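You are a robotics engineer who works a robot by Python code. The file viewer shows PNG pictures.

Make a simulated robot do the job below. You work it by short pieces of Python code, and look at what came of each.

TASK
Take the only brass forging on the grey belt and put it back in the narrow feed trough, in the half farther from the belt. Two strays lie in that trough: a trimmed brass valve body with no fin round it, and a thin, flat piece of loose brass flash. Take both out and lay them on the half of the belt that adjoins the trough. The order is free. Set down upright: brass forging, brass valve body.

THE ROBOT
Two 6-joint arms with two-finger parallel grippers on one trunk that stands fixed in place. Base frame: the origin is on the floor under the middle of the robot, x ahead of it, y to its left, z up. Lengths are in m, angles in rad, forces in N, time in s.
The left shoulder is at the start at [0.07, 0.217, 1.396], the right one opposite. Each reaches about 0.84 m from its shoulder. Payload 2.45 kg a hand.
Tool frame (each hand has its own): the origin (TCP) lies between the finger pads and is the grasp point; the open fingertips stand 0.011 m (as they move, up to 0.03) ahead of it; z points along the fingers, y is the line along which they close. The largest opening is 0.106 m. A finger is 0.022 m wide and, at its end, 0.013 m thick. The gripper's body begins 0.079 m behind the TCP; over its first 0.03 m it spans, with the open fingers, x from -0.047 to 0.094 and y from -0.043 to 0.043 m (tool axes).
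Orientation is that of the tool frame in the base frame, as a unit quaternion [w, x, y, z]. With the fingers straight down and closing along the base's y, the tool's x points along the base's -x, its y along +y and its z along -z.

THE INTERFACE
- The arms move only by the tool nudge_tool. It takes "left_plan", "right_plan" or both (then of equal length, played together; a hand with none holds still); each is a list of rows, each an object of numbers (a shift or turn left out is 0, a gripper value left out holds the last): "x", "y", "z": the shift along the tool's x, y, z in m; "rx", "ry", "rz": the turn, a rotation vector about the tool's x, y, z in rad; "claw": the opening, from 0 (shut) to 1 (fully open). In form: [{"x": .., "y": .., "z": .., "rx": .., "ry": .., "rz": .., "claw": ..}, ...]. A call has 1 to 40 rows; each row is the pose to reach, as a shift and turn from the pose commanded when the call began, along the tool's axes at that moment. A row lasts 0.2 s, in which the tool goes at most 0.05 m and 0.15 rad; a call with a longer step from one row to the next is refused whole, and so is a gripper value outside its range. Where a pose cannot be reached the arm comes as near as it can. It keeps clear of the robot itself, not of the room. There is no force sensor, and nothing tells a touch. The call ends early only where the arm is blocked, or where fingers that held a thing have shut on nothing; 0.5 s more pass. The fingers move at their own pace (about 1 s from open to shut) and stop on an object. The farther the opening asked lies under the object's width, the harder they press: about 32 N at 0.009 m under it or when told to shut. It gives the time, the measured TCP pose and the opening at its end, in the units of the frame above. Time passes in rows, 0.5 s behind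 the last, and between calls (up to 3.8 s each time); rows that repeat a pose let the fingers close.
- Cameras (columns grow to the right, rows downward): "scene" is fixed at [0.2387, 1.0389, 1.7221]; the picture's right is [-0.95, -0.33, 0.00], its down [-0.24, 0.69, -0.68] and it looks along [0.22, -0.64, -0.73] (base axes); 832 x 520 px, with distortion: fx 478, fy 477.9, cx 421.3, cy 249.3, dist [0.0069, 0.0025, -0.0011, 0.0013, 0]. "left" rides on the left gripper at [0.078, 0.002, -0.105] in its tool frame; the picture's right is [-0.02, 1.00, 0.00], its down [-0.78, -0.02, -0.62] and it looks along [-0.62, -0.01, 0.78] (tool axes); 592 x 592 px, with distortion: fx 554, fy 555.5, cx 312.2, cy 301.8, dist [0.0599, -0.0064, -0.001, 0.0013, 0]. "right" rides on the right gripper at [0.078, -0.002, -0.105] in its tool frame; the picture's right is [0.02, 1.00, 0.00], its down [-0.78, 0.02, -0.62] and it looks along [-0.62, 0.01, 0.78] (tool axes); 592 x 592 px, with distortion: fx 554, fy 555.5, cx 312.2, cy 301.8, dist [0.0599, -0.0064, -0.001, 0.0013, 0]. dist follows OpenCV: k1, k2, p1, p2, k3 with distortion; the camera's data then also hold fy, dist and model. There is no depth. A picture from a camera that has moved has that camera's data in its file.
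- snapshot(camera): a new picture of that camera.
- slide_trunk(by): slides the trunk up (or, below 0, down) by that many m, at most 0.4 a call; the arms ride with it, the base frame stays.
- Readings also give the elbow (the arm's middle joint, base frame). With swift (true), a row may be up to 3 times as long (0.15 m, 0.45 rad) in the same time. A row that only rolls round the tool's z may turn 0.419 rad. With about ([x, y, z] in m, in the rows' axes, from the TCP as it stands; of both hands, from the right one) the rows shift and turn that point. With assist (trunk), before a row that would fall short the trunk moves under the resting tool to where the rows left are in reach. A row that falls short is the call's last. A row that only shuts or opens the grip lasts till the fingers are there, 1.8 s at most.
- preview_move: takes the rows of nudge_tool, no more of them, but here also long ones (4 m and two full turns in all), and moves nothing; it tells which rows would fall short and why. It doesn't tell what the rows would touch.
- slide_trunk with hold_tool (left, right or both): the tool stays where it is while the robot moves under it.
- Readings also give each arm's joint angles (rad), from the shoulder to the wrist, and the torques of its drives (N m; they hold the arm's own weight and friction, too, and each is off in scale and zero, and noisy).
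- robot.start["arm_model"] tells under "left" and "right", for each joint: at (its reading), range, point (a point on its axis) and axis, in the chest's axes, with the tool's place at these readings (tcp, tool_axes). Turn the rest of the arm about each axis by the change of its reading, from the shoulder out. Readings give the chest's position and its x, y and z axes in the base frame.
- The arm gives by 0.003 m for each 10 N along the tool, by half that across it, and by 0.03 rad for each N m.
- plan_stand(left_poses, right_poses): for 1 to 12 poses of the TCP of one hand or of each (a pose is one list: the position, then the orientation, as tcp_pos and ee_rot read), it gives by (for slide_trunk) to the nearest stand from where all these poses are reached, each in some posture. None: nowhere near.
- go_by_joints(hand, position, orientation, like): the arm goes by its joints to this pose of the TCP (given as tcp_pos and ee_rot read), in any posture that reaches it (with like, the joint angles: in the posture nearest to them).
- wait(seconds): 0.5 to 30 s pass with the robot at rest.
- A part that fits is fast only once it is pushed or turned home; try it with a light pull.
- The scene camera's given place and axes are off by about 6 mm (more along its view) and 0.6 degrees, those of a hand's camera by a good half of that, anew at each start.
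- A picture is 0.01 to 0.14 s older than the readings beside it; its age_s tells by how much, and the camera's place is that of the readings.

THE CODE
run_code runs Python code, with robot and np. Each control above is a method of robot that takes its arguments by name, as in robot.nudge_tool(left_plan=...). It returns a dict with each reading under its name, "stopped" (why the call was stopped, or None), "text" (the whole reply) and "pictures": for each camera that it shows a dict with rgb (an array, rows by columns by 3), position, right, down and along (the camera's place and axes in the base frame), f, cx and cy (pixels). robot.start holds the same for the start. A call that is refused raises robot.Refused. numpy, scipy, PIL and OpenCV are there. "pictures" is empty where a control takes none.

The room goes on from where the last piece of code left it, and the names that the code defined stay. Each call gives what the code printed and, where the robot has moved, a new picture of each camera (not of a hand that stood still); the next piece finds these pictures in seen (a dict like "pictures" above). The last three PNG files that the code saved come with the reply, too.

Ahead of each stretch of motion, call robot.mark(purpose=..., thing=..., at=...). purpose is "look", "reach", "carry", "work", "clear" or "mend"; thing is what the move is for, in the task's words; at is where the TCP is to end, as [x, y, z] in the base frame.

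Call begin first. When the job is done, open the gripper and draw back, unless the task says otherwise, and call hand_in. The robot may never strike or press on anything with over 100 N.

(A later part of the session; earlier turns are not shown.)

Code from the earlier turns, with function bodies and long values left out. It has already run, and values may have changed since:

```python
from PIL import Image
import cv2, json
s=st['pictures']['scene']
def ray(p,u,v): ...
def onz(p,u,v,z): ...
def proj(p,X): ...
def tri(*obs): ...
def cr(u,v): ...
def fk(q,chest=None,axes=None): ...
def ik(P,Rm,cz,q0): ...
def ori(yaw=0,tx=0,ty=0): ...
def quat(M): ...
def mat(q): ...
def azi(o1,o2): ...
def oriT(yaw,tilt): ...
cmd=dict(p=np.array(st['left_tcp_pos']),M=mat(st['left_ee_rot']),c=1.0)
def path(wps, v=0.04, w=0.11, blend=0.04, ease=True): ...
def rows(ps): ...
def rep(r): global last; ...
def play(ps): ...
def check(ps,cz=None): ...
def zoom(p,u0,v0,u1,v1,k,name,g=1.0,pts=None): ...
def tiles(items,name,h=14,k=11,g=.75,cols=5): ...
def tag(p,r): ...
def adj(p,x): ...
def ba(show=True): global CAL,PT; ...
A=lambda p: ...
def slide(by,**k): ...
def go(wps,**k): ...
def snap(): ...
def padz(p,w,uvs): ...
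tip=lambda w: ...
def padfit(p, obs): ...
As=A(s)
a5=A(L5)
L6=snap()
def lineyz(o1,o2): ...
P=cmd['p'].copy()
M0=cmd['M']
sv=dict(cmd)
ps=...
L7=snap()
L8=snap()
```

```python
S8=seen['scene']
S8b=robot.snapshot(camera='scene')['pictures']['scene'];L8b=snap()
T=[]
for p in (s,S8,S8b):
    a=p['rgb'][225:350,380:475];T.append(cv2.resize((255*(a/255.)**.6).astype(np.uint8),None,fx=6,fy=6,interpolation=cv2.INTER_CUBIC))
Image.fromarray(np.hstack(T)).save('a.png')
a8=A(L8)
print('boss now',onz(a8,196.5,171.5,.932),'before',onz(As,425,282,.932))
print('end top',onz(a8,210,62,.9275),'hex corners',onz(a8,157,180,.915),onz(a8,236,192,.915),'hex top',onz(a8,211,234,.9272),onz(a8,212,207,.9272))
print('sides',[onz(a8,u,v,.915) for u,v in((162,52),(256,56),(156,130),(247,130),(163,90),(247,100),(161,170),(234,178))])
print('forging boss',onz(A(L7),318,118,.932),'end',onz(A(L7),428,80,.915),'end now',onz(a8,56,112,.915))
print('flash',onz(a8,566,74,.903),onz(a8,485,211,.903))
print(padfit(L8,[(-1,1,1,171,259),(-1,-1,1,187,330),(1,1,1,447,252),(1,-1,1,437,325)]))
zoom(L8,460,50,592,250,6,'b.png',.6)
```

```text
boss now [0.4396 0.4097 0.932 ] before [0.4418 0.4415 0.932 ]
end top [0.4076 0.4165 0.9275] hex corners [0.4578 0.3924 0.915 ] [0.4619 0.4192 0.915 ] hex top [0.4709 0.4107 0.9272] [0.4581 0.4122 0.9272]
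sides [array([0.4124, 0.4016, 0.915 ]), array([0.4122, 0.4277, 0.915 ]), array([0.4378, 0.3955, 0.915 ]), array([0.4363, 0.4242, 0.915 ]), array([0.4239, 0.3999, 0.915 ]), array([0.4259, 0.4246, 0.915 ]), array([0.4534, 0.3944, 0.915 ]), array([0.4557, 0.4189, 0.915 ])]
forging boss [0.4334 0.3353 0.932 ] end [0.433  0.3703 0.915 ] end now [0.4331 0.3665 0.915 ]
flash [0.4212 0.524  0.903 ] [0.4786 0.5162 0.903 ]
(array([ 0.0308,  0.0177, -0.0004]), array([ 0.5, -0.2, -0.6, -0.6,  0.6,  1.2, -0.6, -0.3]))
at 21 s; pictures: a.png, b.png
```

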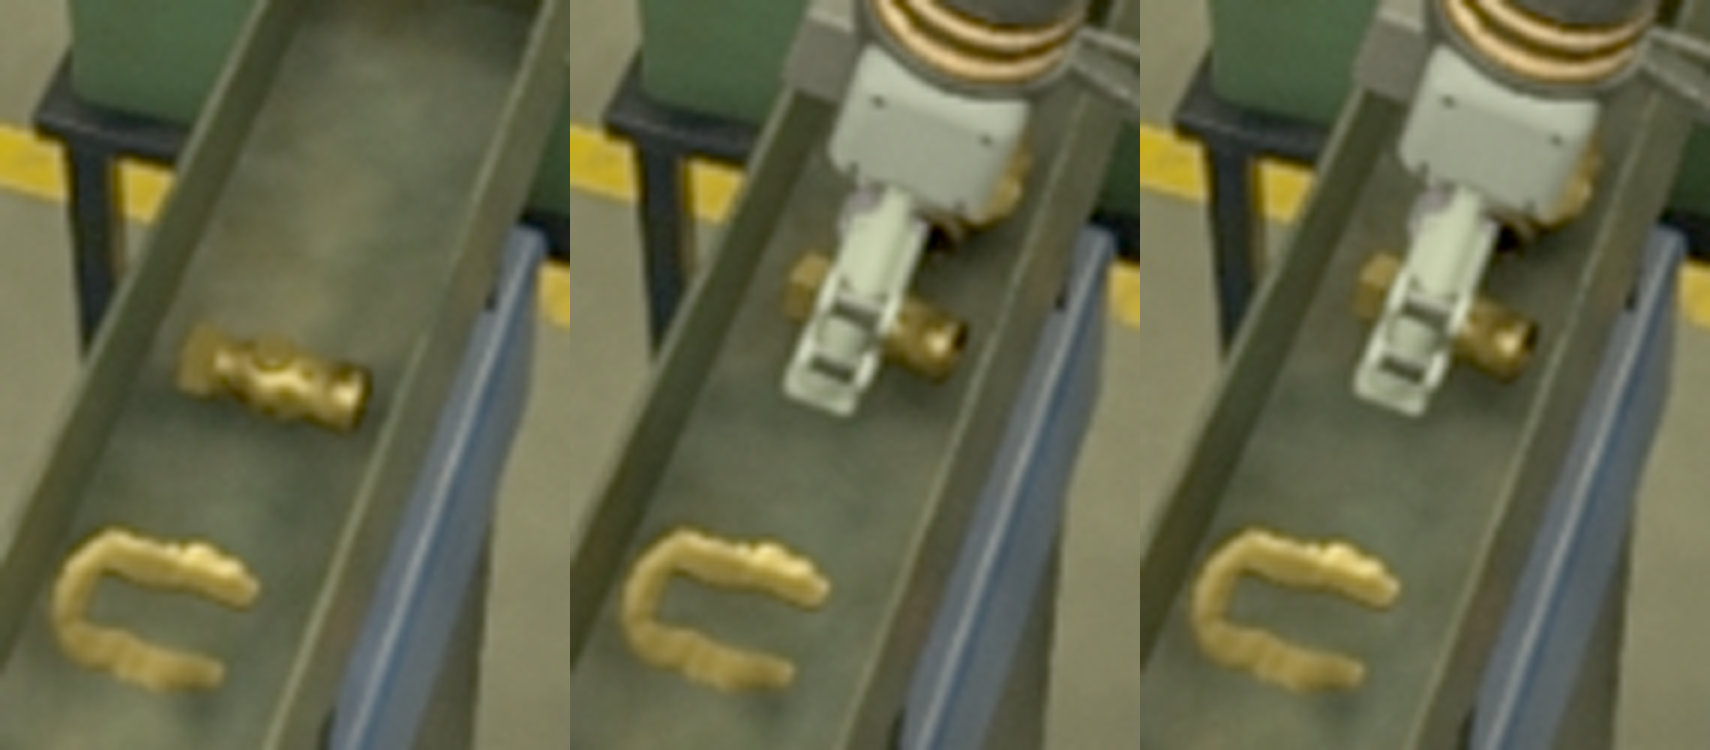

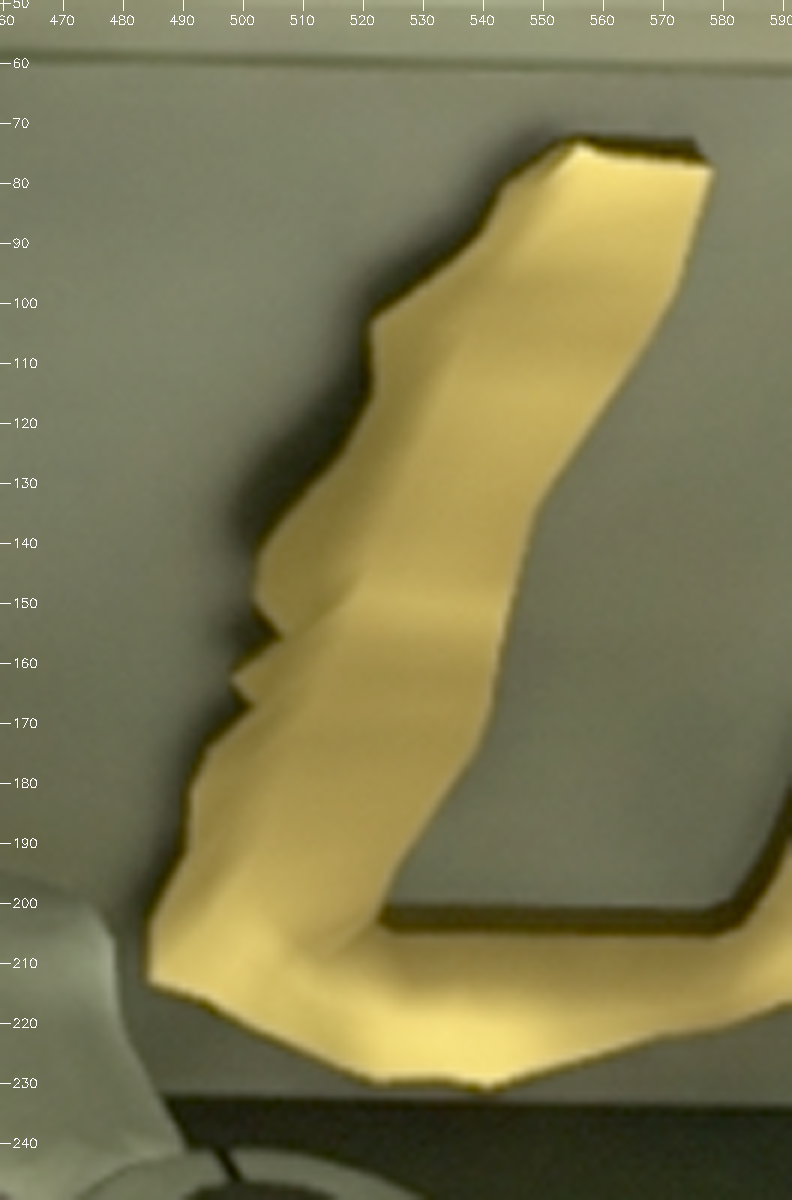

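```python
def toolx(p,u,v,x):
    o,d=ray(A(p),u,v);o=p['tM'].T@(o-p['tp']);d=p['tM'].T@d;return o+d*(x-o[0])/d[0]
print('knuckle',toolx(L8,115,265,.012),toolx(L8,80,275,.012),toolx(L8,505,257,.012),toolx(L8,542,268,.012),'tip outer',toolx(L8,143,215,.009))
robot.mark(purpose='reach',thing='brass valve body',at=[0.4346,0.411,0.936])
r=go([([0.4335,0.412,0.972],oriT(-10.4,14),0.37)],v=0.03);L9=snap()
zoom(L9,130,40,500,340,4,'a.png',.5)
```

```text
knuckle [ 0.012  -0.0421 -0.0025] [ 0.012  -0.0484 -0.006 ] [ 0.012   0.0414 -0.0024] [ 0.012   0.0477 -0.0068] tip outer [ 0.009  -0.043   0.0246]
stopped None t 22.7 tcp [0.4325, 0.4139, 0.971] cmd [0.4335 0.412  0.972 ] roterr [ 0.0002  0.0006 -0.0002] grip 0.0379
  q [-0.272, 1.129, 0.0, 1.881, 1.044, -1.194, 0.108] tau [7.78, 14.18, -1.09, 4.48, 0.27, 0.06, 0.11] chest [0.0035, 0.0026, 1.3705] elbow [0.064, 0.4831, 1.2375]
at 23 s; pictures: scene, left, a.png
```

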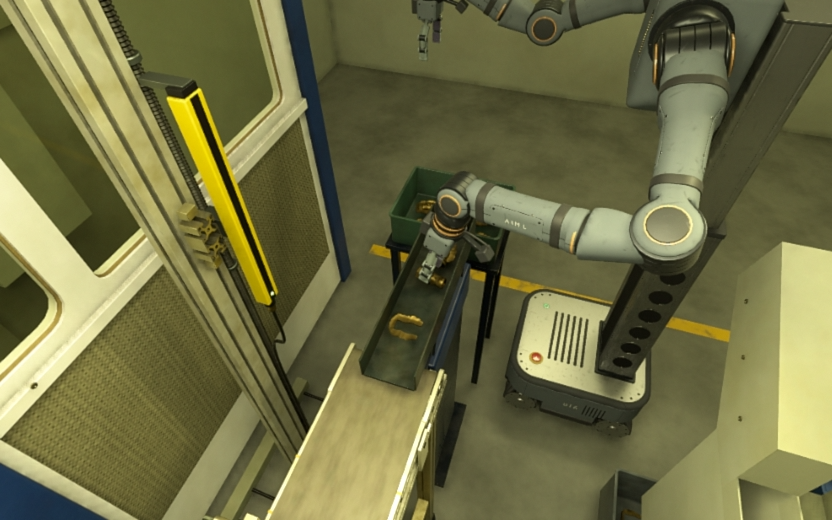

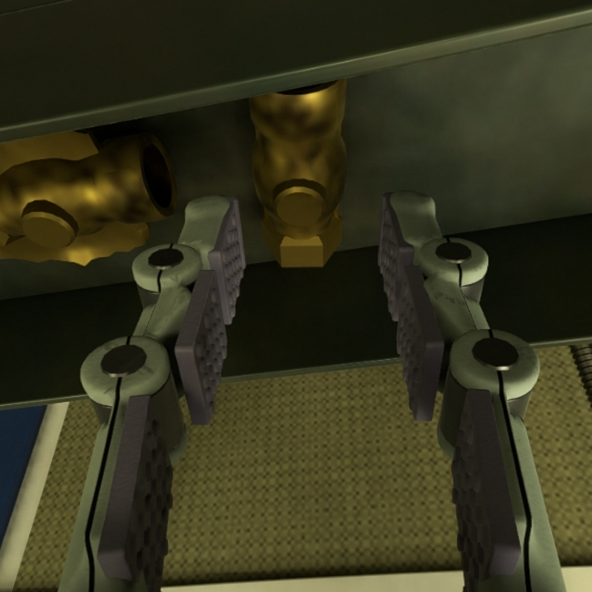

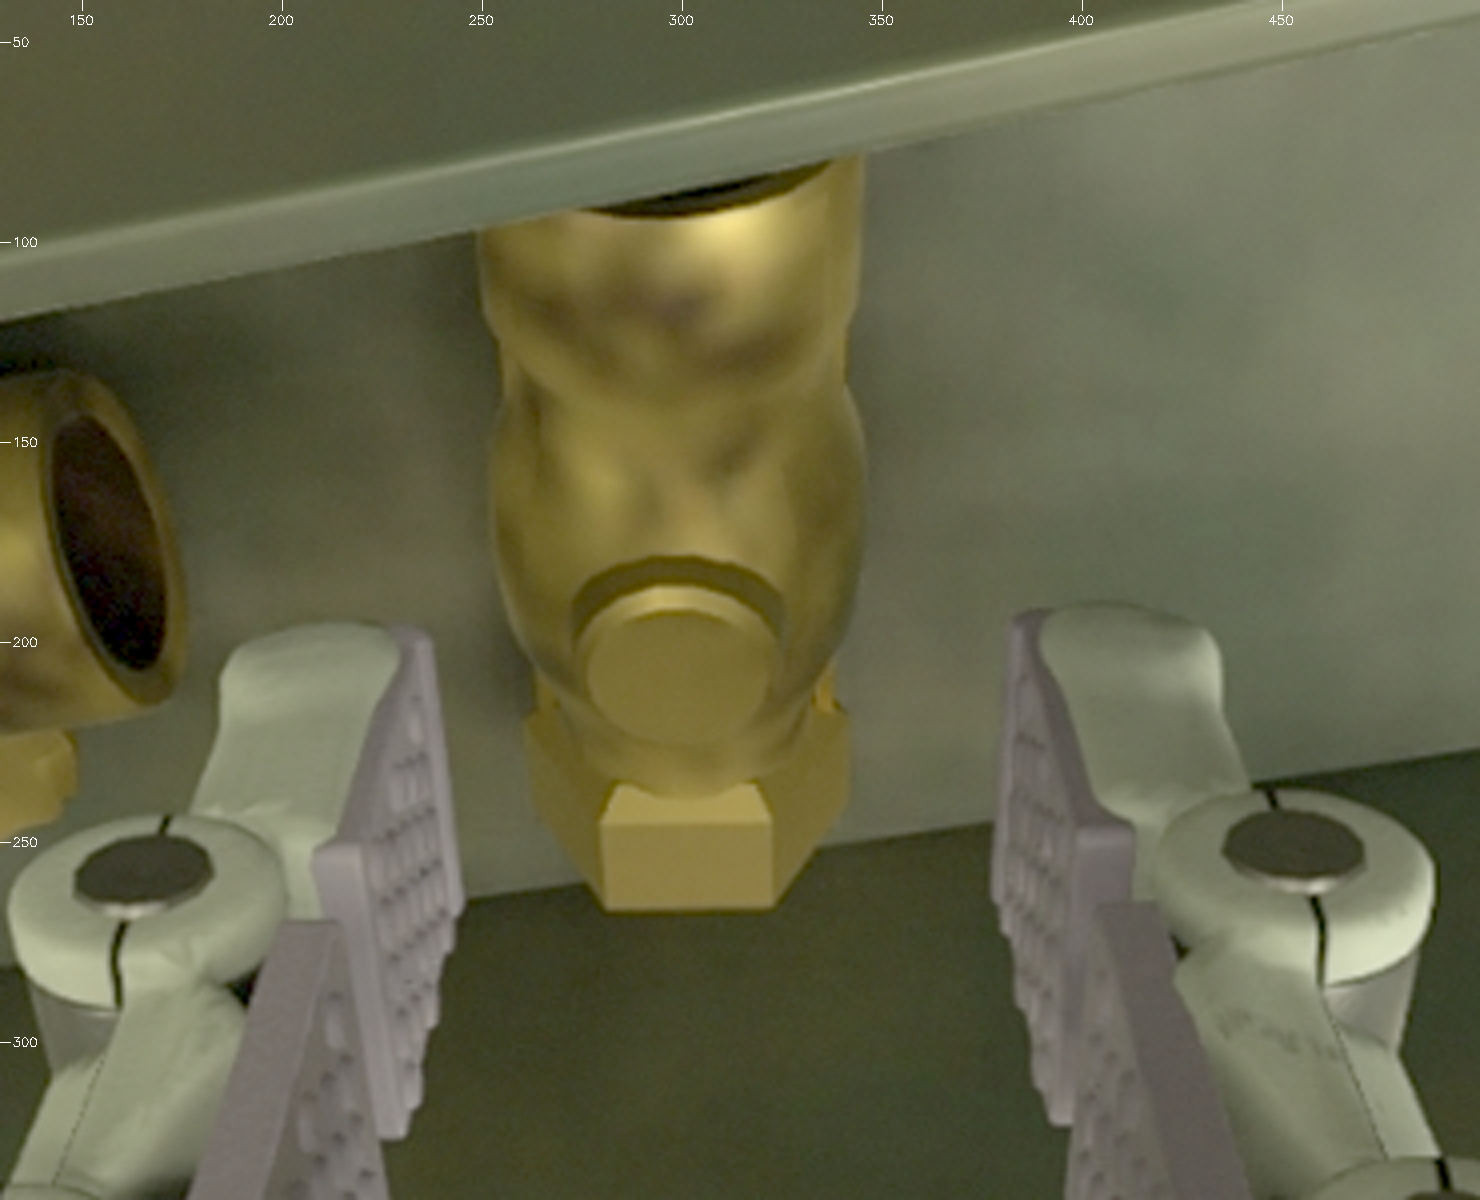

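```python
a9=A(L9);b=onz(a9,299.5,208.5,.932);print(b,onz(a9,299,165,.915),onz(a9,160,176,.915))
print(padfit(L9,[(-1,1,1,219,252),(-1,-1,1,231,323),(1,1,1,399,247),(1,-1,1,393,320)]))
Mv=cmd['M'];c=np.array([b[0],b[1],.915])
G=c-Mv[:,2]*0.021-(L9['tp']-cmd['p'])*np.array([.8,.7,.6]);print(G)
robot.mark(purpose='reach',thing='brass valve body',at=G.tolist())
ps=path([([G[0]-.001,G[1],.958],None,None),(G,None,None)],v=0.016,blend=.008)
ps.append((G,Mv,0.0))
t=robot.preview_move(left_plan=rows(ps))['text'];print(t)
if t.startswith('every') and abs(b[1]-.41)<.003: r=play(ps);L10=snap()
```

```text
[0.4397 0.4098 0.932 ] [0.4378 0.4101 0.915 ] [0.4333 0.3673 0.915 ]
(array([0.0204, 0.0198, 0.0002]), array([ 0.9,  0.2, -1.1, -0.9,  0.3,  1.7, -0.3, -0.9]))
[0.4355 0.4094 0.936 ]
every row is in reach
stopped None t 25.0 tcp [0.4333, 0.41, 0.9371] cmd [0.4355 0.4094 0.936 ] roterr [ 0.0002  0.0006 -0.0002] grip 0.0264
  q [-0.222, 0.939, 0.0, 1.806, 0.906, -1.244, 0.01] tau [7.18, 12.79, -1.04, 5.13, 0.3, -0.17, 0.08] chest [0.0031, 0.0023, 1.3705] elbow [0.06, 0.4597, 1.1924]
at 25 s; pictures: scene, left
```

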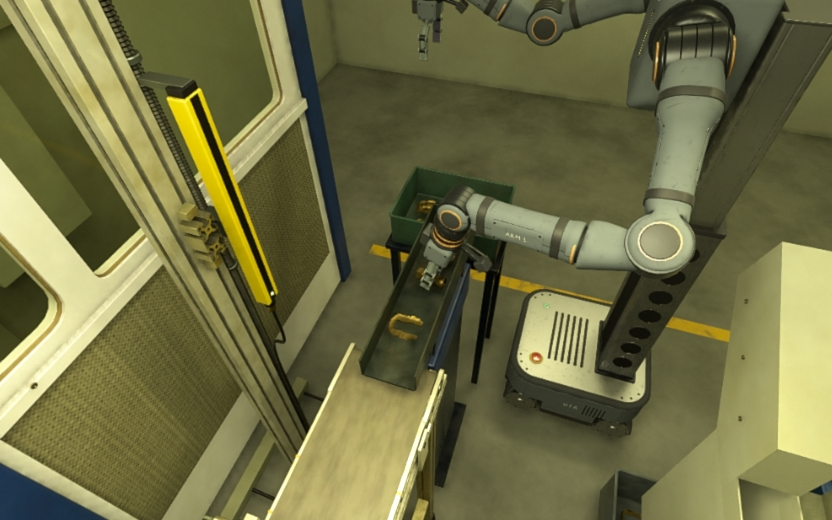

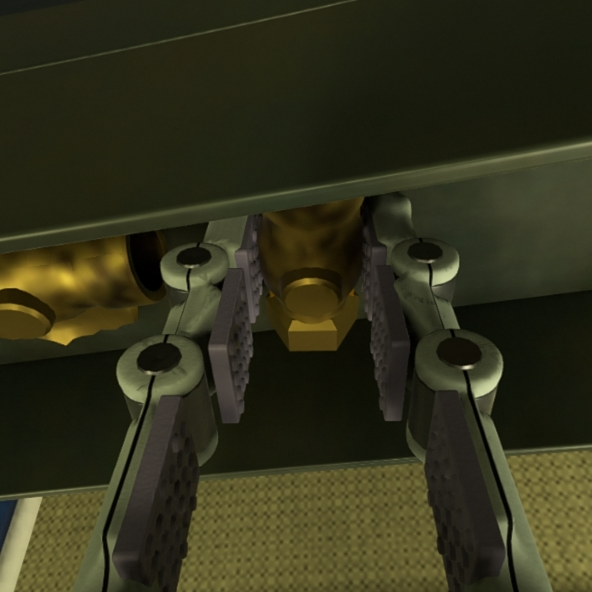

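```python
robot.mark(purpose='carry',thing='brass valve body',at=[0.402,0.772,0.927])
wps=[([0.436,0.414,0.985],oriT(-10.4,14),0),([0.458,0.52,1.01],oriT(22,14),0),([0.45,0.65,1.015],oriT(52,14),0),([0.402,0.772,1.02],oriT(72,14),0)]
r=go(wps,v=0.04,w=0.13,blend=0.035);L11=snap()
print(tri((A(L10),312,303),(a9,299.5,208.5))[0])
if r['stopped'] is None and r['left_grip_width']>0.02:
    slide(-0.08);L12=snap()
```

```text
stopped None t 28.6 tcp [0.403, 0.7755, 1.0191] cmd [0.402 0.772 1.02 ] roterr [-0.0032 -0.0006 -0.0037] grip 0.0264
  q [0.581, 1.056, 0.0, 0.586, 0.712, -1.309, 0.457] tau [11.24, 19.2, -1.02, 6.79, 0.07, 0.14, 0.05] chest [0.0041, 0.0035, 1.3706] elbow [0.1739, 0.475, 1.2673]
[0.4375 0.4108 0.9345]
stopped None t 30.2 tcp [0.4006, 0.7764, 0.9389] cmd [0.402 0.772 0.94 ] roterr [-0.0032 -0.0006 -0.0037] grip 0.0264
  q [0.579, 1.059, 0.0, 0.59, 0.714, -1.312, 0.457] tau [11.82, 19.22, -0.95, 6.51, 0.02, 0.16, 0.03] chest [0.0043, 0.0019, 1.2902] elbow [0.1746, 0.477, 1.186]
at 30 s; pictures: scene, right, left
```

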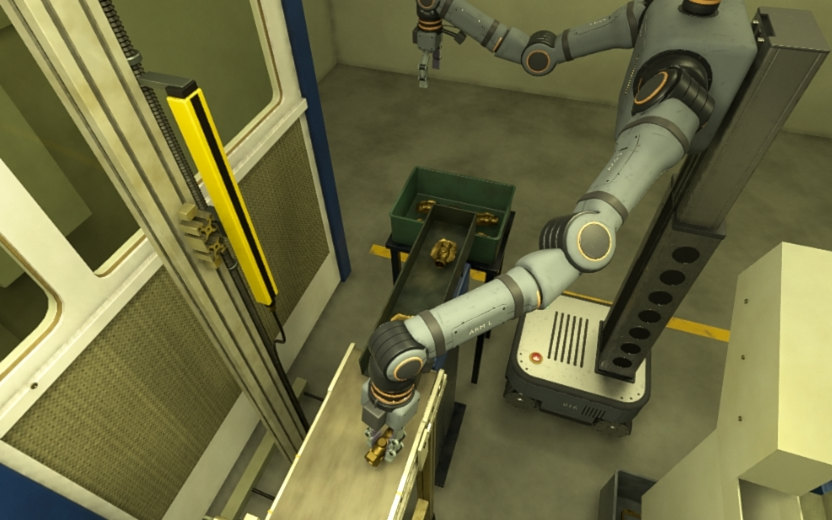

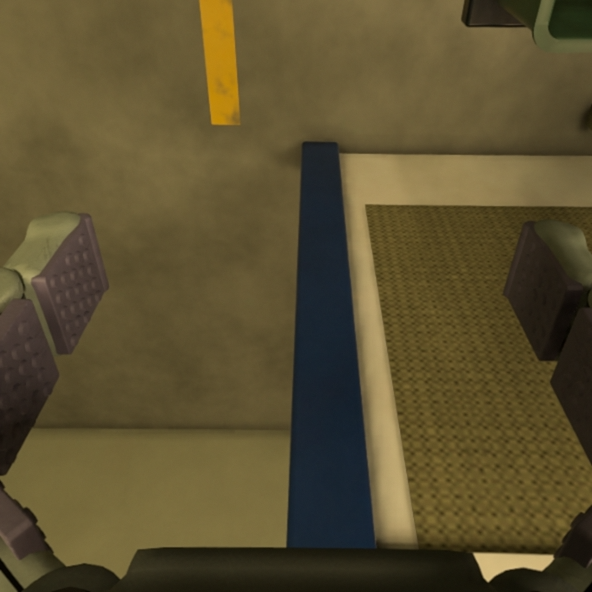

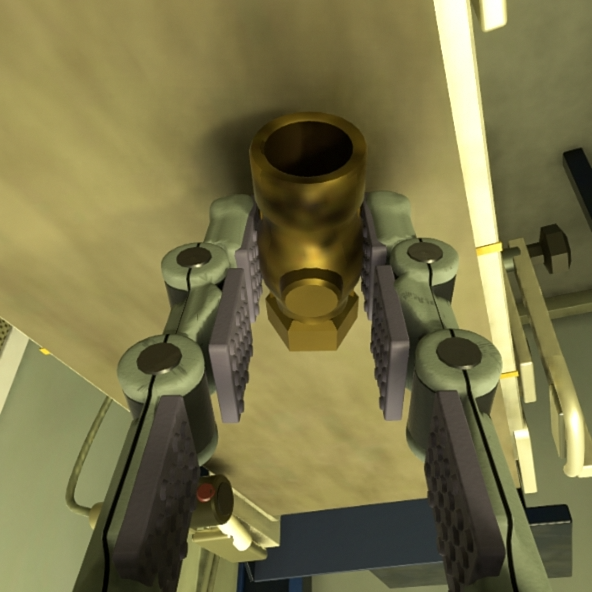

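```python
robot.mark(purpose='carry',thing='brass valve body',at=[0.403,0.769,0.927])
r=go([([0.403,0.769,0.9265],None,0)],v=0.012);L13=snap()
a=onz(a8,523,205,.9025);b=onz(a8,580,205.5,.9025);print(a,b,np.degrees(np.arctan2(*(b-a)[[1,0]]))-90)
```

```text
stopped None t 31.2 tcp [0.4027, 0.7724, 0.9264] cmd [0.403  0.769  0.9265] roterr [-0.0004 -0.001  -0.0036] grip 0.0264
  q [0.586, 1.037, 0.0, 0.562, 0.696, -1.283, 0.452] tau [10.69, 17.81, -1.01, 6.68, 0.52, -0.02, 0.1] chest [0.0044, 0.0016, 1.2903] elbow [0.1749, 0.4743, 1.1816]
[0.4755 0.5305 0.9025] [0.4752 0.5528 0.9025] 0.8217531512223388
at 31 s; pictures: scene, left
```

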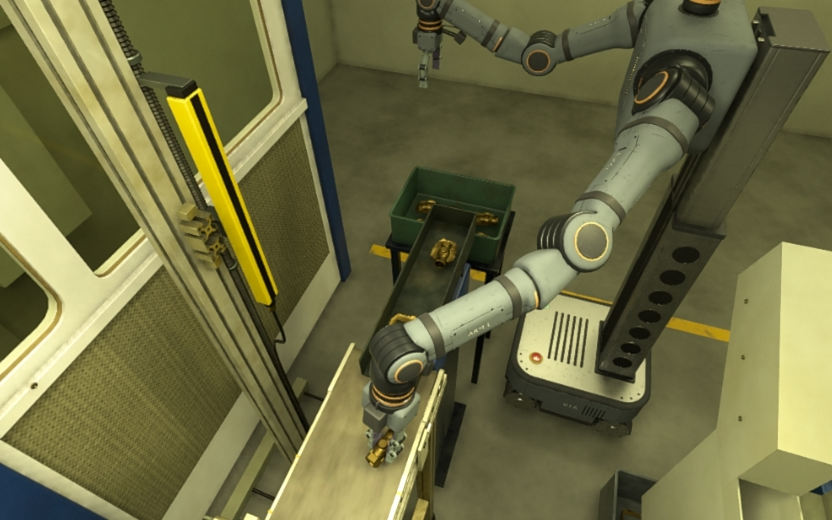

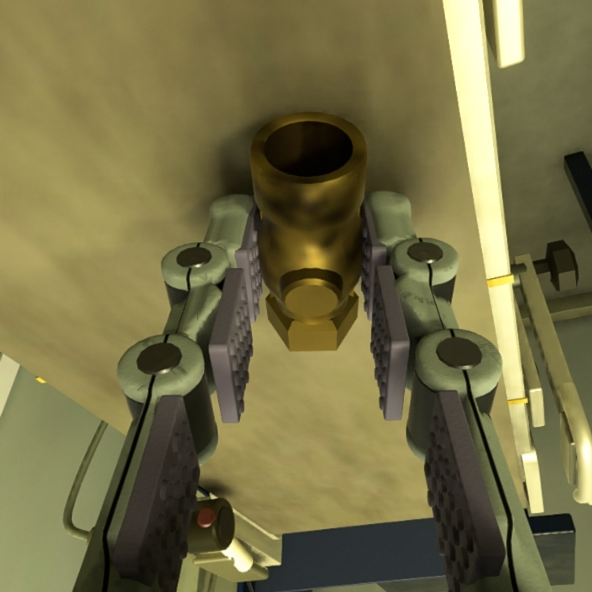

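```python
P=cmd['p'].copy();M0=cmd['M']
ps=[(P-[0,0,.001],M0,0.5)]
sv=dict(cmd);cmd.update(p=ps[0][0],c=0.5)
ps+=path([([0.401,0.76,0.975],oriT(72,14),0.52)],v=0.03)
cmd.update(sv)
robot.mark(purpose='clear',thing='brass valve body',at=[0.401,0.76,0.975])
play(ps);L14=snap();Image.fromarray(L14['rgb']).save('a.png')
robot.mark(purpose='reach',thing='loose brass flash',at=[0.452,0.542,0.93])
r=go([([0.425,0.68,1.005],oriT(50,9),0.6),([0.447,0.58,1.0],oriT(14,2),0.68),([0.452,0.541,0.972],oriT(1,0),0.68)],v=0.04,w=0.13,blend=0.03);L15=snap()
zoom(L15,130,40,500,340,4,'b.png',.6)
```

```text
stopped None t 33.3 tcp [0.4009, 0.7631, 0.9741] cmd [0.401 0.76  0.975] roterr [ 0.0001  0.0021 -0.0061] grip 0.0545
  q [0.415, 1.154, 0.0, 0.81, 0.859, -1.4, 0.578] tau [10.35, 19.73, -1.04, 5.5, 0.01, -0.14, 0.11] chest [0.0042, 0.0016, 1.2902] elbow [0.1478, 0.4907, 1.1944]
stopped None t 36.2 tcp [0.4508, 0.543, 0.971] cmd [0.452 0.541 0.972] roterr [ 0.002  -0.004  -0.0035] grip 0.0721
  q [0.222, 1.065, 0.0, 1.433, 1.04, -1.716, -0.106] tau [10.51, 16.79, -1.11, 5.07, 0.35, -0.31, 0.1] chest [0.0049, 0.0021, 1.2906] elbow [0.1309, 0.4741, 1.1555]
at 36 s; pictures: scene, left, a.png, b.png
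```

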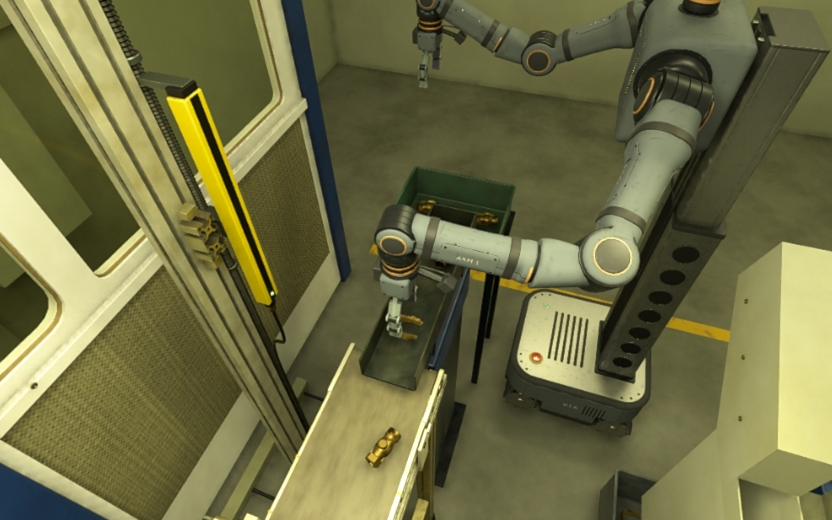

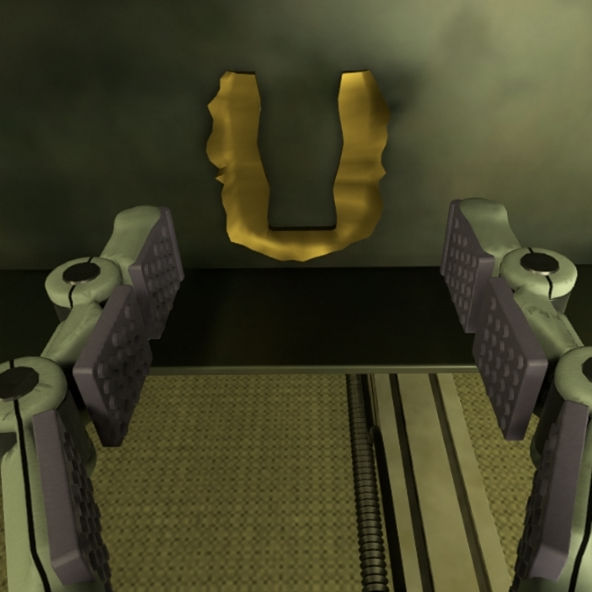

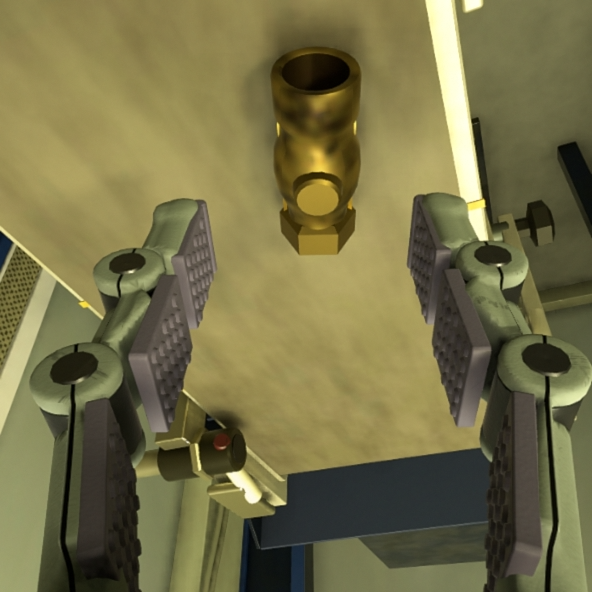

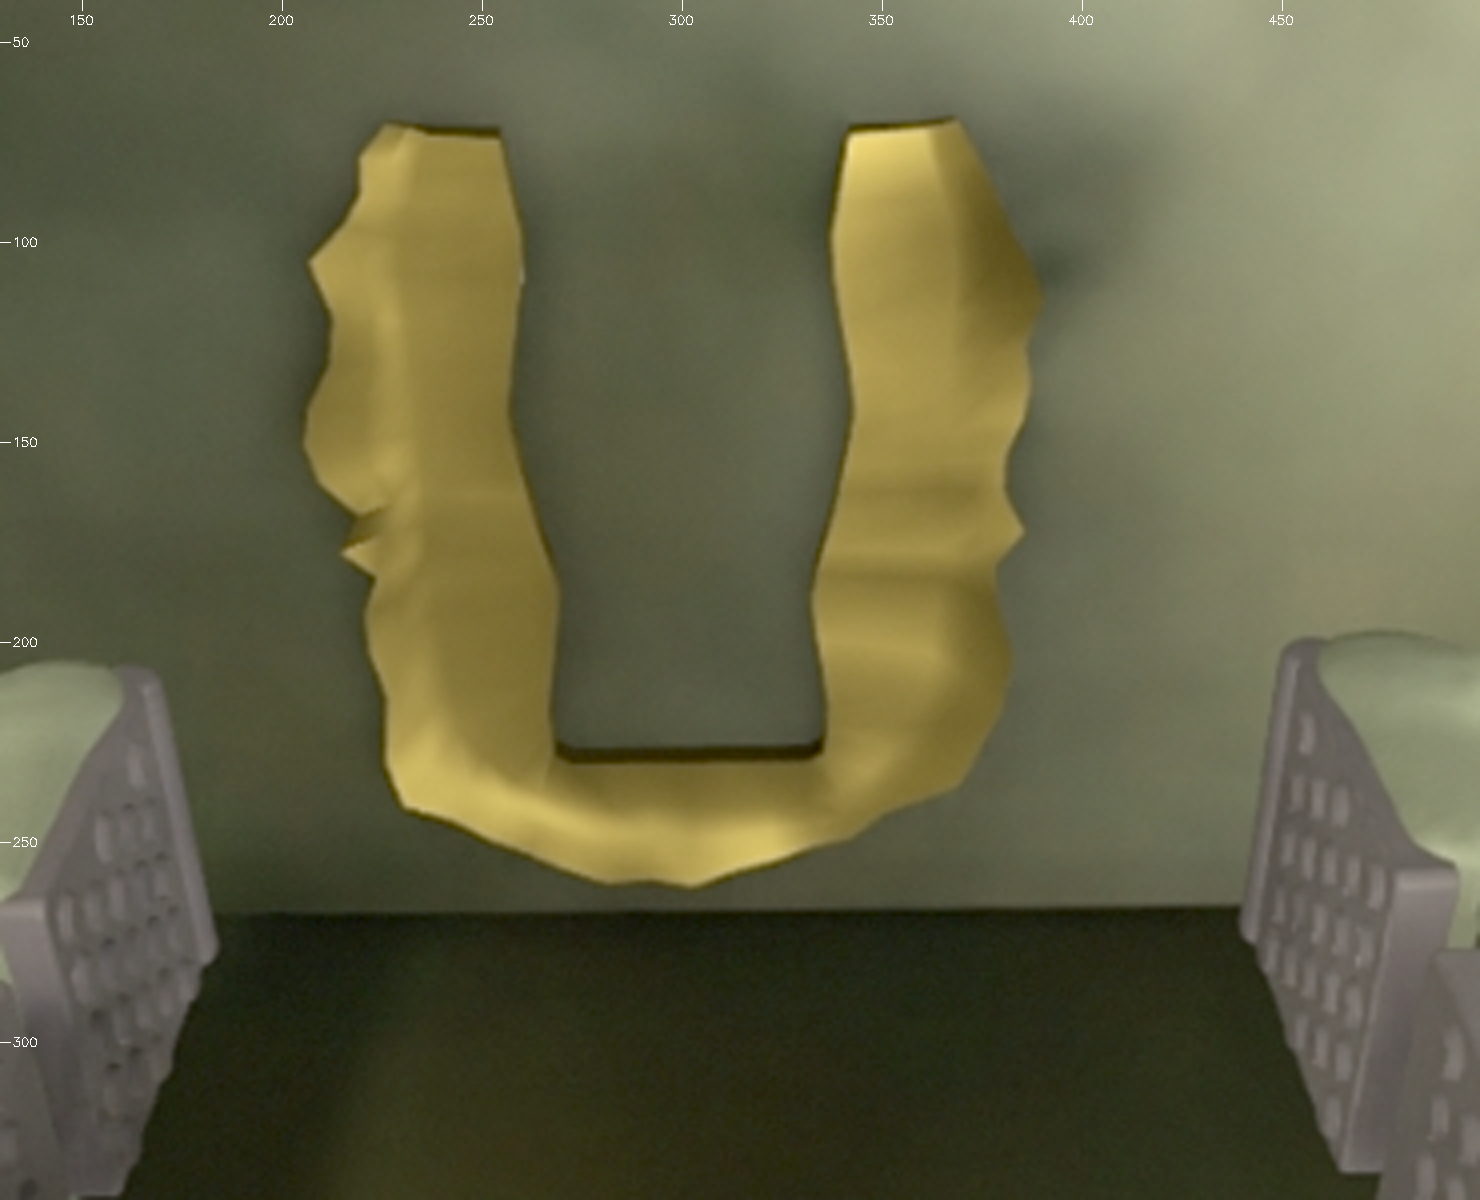

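```python
a15=A(L15)
for n,o1,o2 in [('legtip',(254.5,74),(578,77.5)),('corner',(230.5,241),(484.5,213)),('spike',(215,177.5),(498,162.5)),('base',(303,261),(541,231)),('sp2',(206.5,105),(521.5,103))]:
    print(n,tri((a15,*o1),(a8,*o2)))
for u,v in [(226,71),(206.5,105),(205,150),(215,177.5),(221,195),(230,241),(303,261),(369,236),(383,206),(386,172),(387,136),(390,114),(369,70),(269,229),(335,229)]:
    print((u,v),onz(a15,u,v,.9025))
print('floor line',lineyz((a15,300,267),(A(L6),300,329.5)),onz(a15,300,267,.8996))
print(padfit(L15,[(-1,1,1,141,265),(-1,-1,1,159,337),(1,1,1,478,257),(1,-1,1,465,332)]))
print('valve',onz(A(L14),318,198,.922),onz(A(L14),316,70,.905),onz(A(L14),319,254,.917))
```

```text
legtip (array([0.4208, 0.5277, 0.9042]), [array([-0.8,  2.5]), array([ 1.6, -2.2])])
corner (array([0.4767, 0.5154, 0.9051]), [array([-0.7,  2.2]), array([ 1. , -1.9])])
spike (array([0.4524, 0.5128, 0.9054]), [array([-0.8,  2.3]), array([ 1.1, -2. ])])
base (array([0.4852, 0.5409, 0.9057]), [array([-0.8,  2.4]), array([ 1.2, -2.1])])
sp2 (array([0.4293, 0.5129, 0.9051]), [array([-0.7,  2.4]), array([ 1.3, -2.1])])
(226, 71) [0.4198 0.5196 0.9025]
(206.5, 105) [0.4295 0.5128 0.9025]
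(205, 150) [0.4436 0.5105 0.9025]
(215, 177.5) [0.453  0.5126 0.9025]
(221, 195) [0.4594 0.5139 0.9025]
(230, 241) [0.4775 0.5152 0.9025]
(303, 261) [0.4863 0.5412 0.9025]
(369, 236) [0.4758 0.5649 0.9025]
(383, 206) [0.4639 0.569  0.9025]
(386, 172) [0.4515 0.569  0.9025]
(387, 136) [0.4394 0.5683 0.9025]
(390, 114) [0.4325 0.5686 0.9025]
(369, 70) [0.4198 0.5613 0.9025]
(269, 229) [0.4726 0.5294 0.9025]
(335, 229) [0.4728 0.5527 0.9025]
floor line [0.4883 0.5401 0.9035] [0.491  0.54   0.8996]
(array([0.0371, 0.0158, 0.0006]), array([ 0.1,  0.2, -0.1, -0.9,  0.8,  2. , -0.8, -1.2]))
valve [0.4032 0.7807 0.922 ] [0.393 0.75  0.905] [0.4127 0.8102 0.917 ]
at 36 s; pictures: none, as the robot has not moved
```

```python
robot.mark(purpose='reach',thing='loose brass flash',at=[0.454,0.540,0.928])
r=go([([0.4545,0.5385,0.9275],None,None)],v=0.016);L16=snap()
zoom(L16,100,120,530,400,4,'b.png',.55)
```

```text
stopped None t 37.5 tcp [0.4539, 0.5398, 0.9292] cmd [0.4545 0.5385 0.9275] roterr [ 0.0021 -0.006  -0.0015] grip 0.0723
  q [0.216, 0.969, 0.0, 1.372, 0.942, -1.663, -0.148] tau [7.9, 13.58, -1.05, 4.59, 0.44, -0.58, 0.08] chest [0.0038, 0.0011, 1.2901] elbow [0.1352, 0.4636, 1.1344]
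at 37 s; pictures: scene, left, b.png
```

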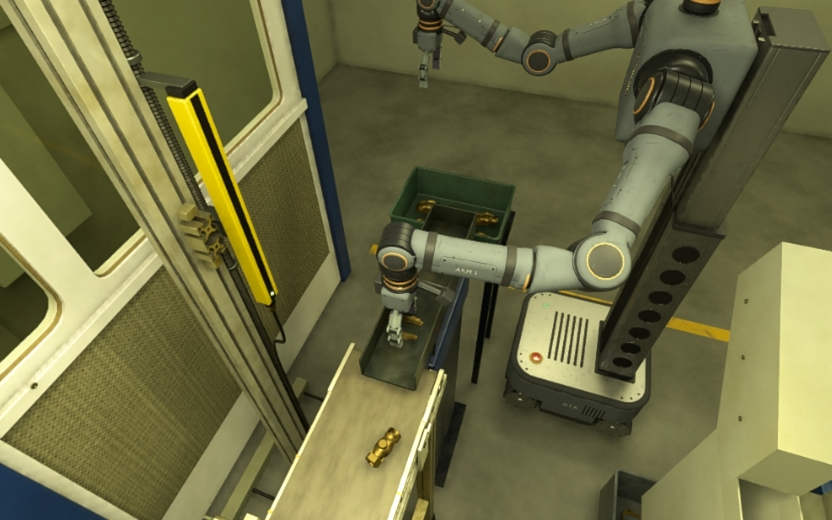

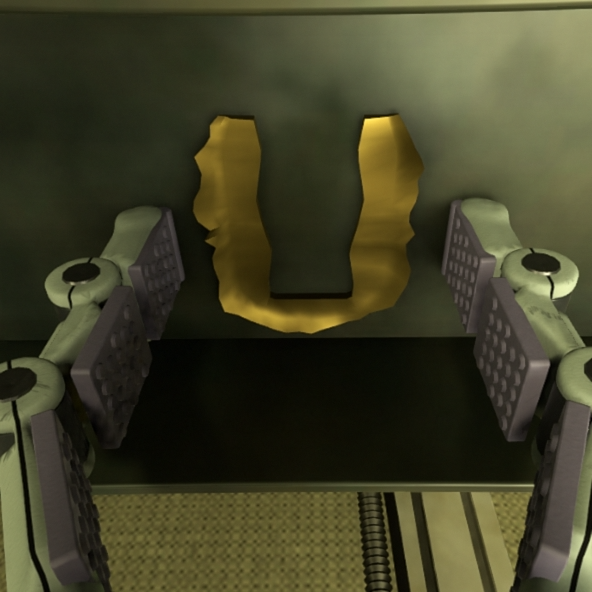

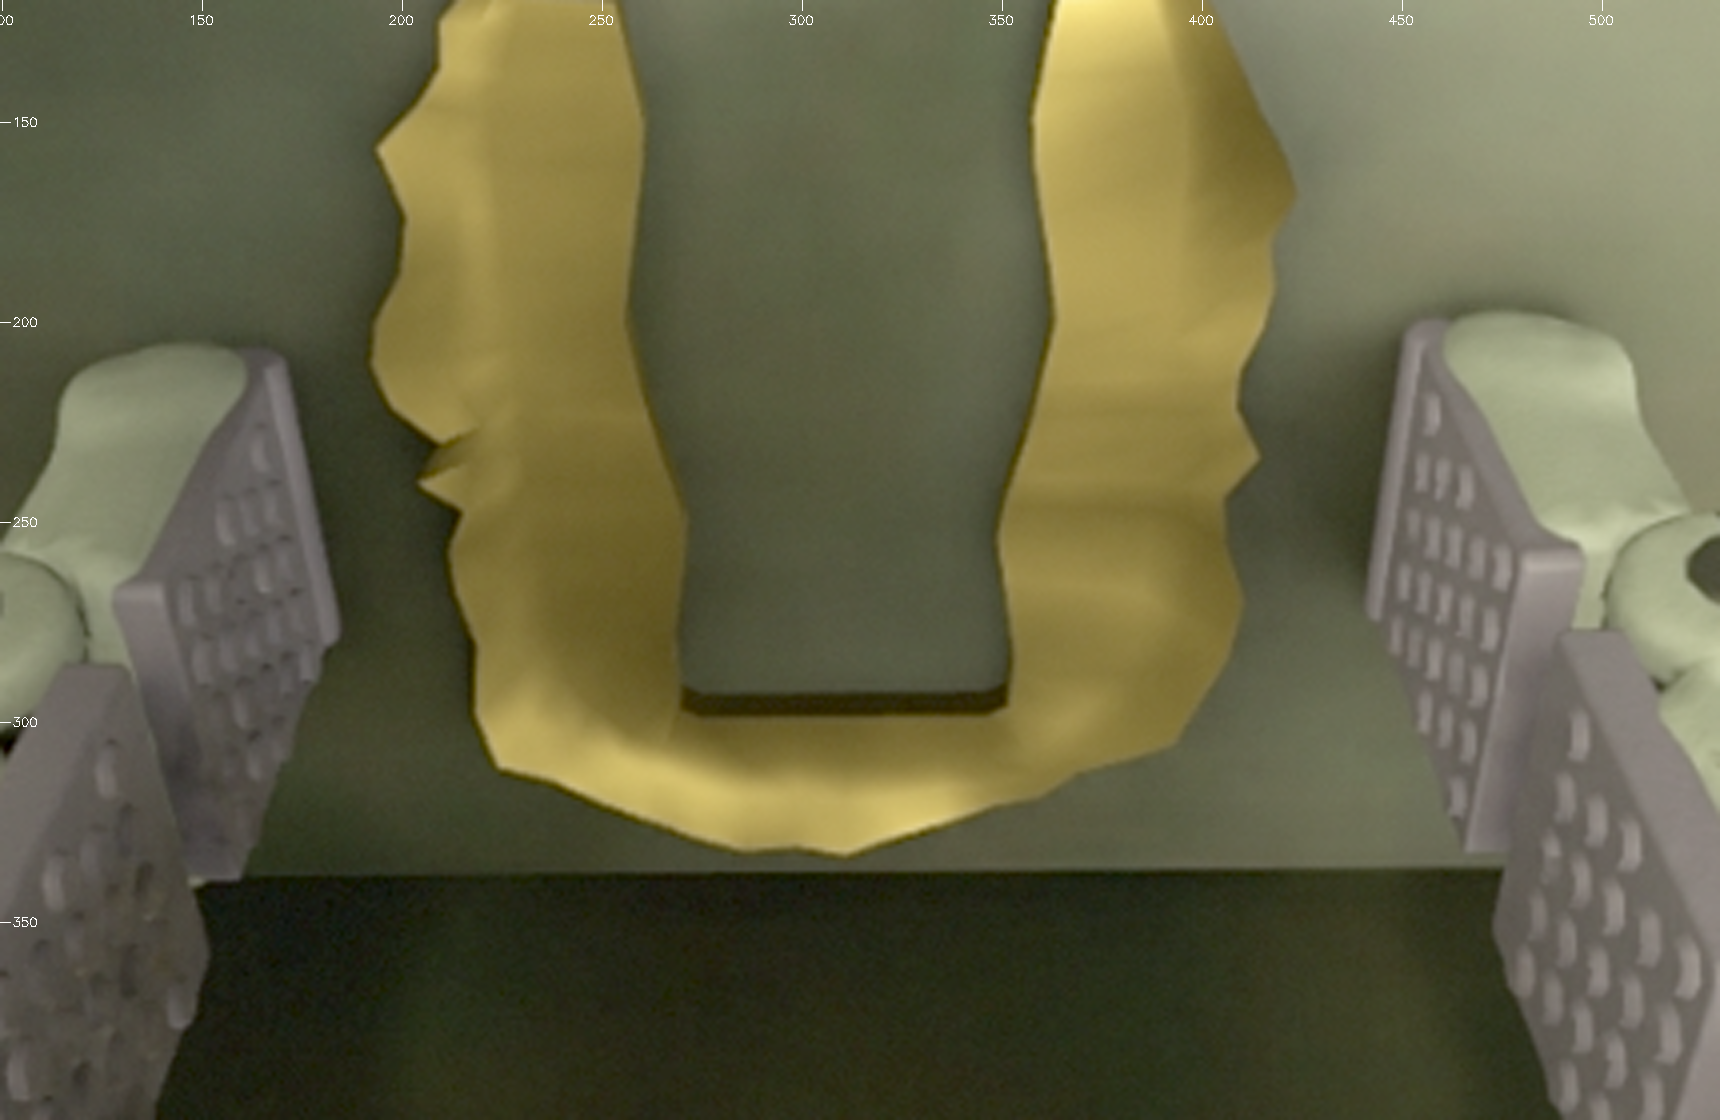

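```python
P=cmd['p'].copy();M0=cmd['M']
r=play([(P+[0,0,.001],M0,0.60),(P+[0,0,.002],M0,0.52),(P+[0,0,.002],M0,0.44)]);L17=snap()
zoom(L17,130,100,500,370,4,'b.png',.55)
```

```text
stopped None t 38.7 tcp [0.454, 0.5405, 0.9334] cmd [0.4545 0.5385 0.9295] roterr [ 0.     -0.004  -0.0035] grip 0.0553
  q [0.225, 0.97, 0.0, 1.368, 0.944, -1.674, -0.15] tau [7.73, 13.96, -0.99, 3.38, -0.15, -0.02, 0.09] chest [0.0025, -0.001, 1.2902] elbow [0.1362, 0.4587, 1.1331]
at 39 s; pictures: scene, left, b.png
```

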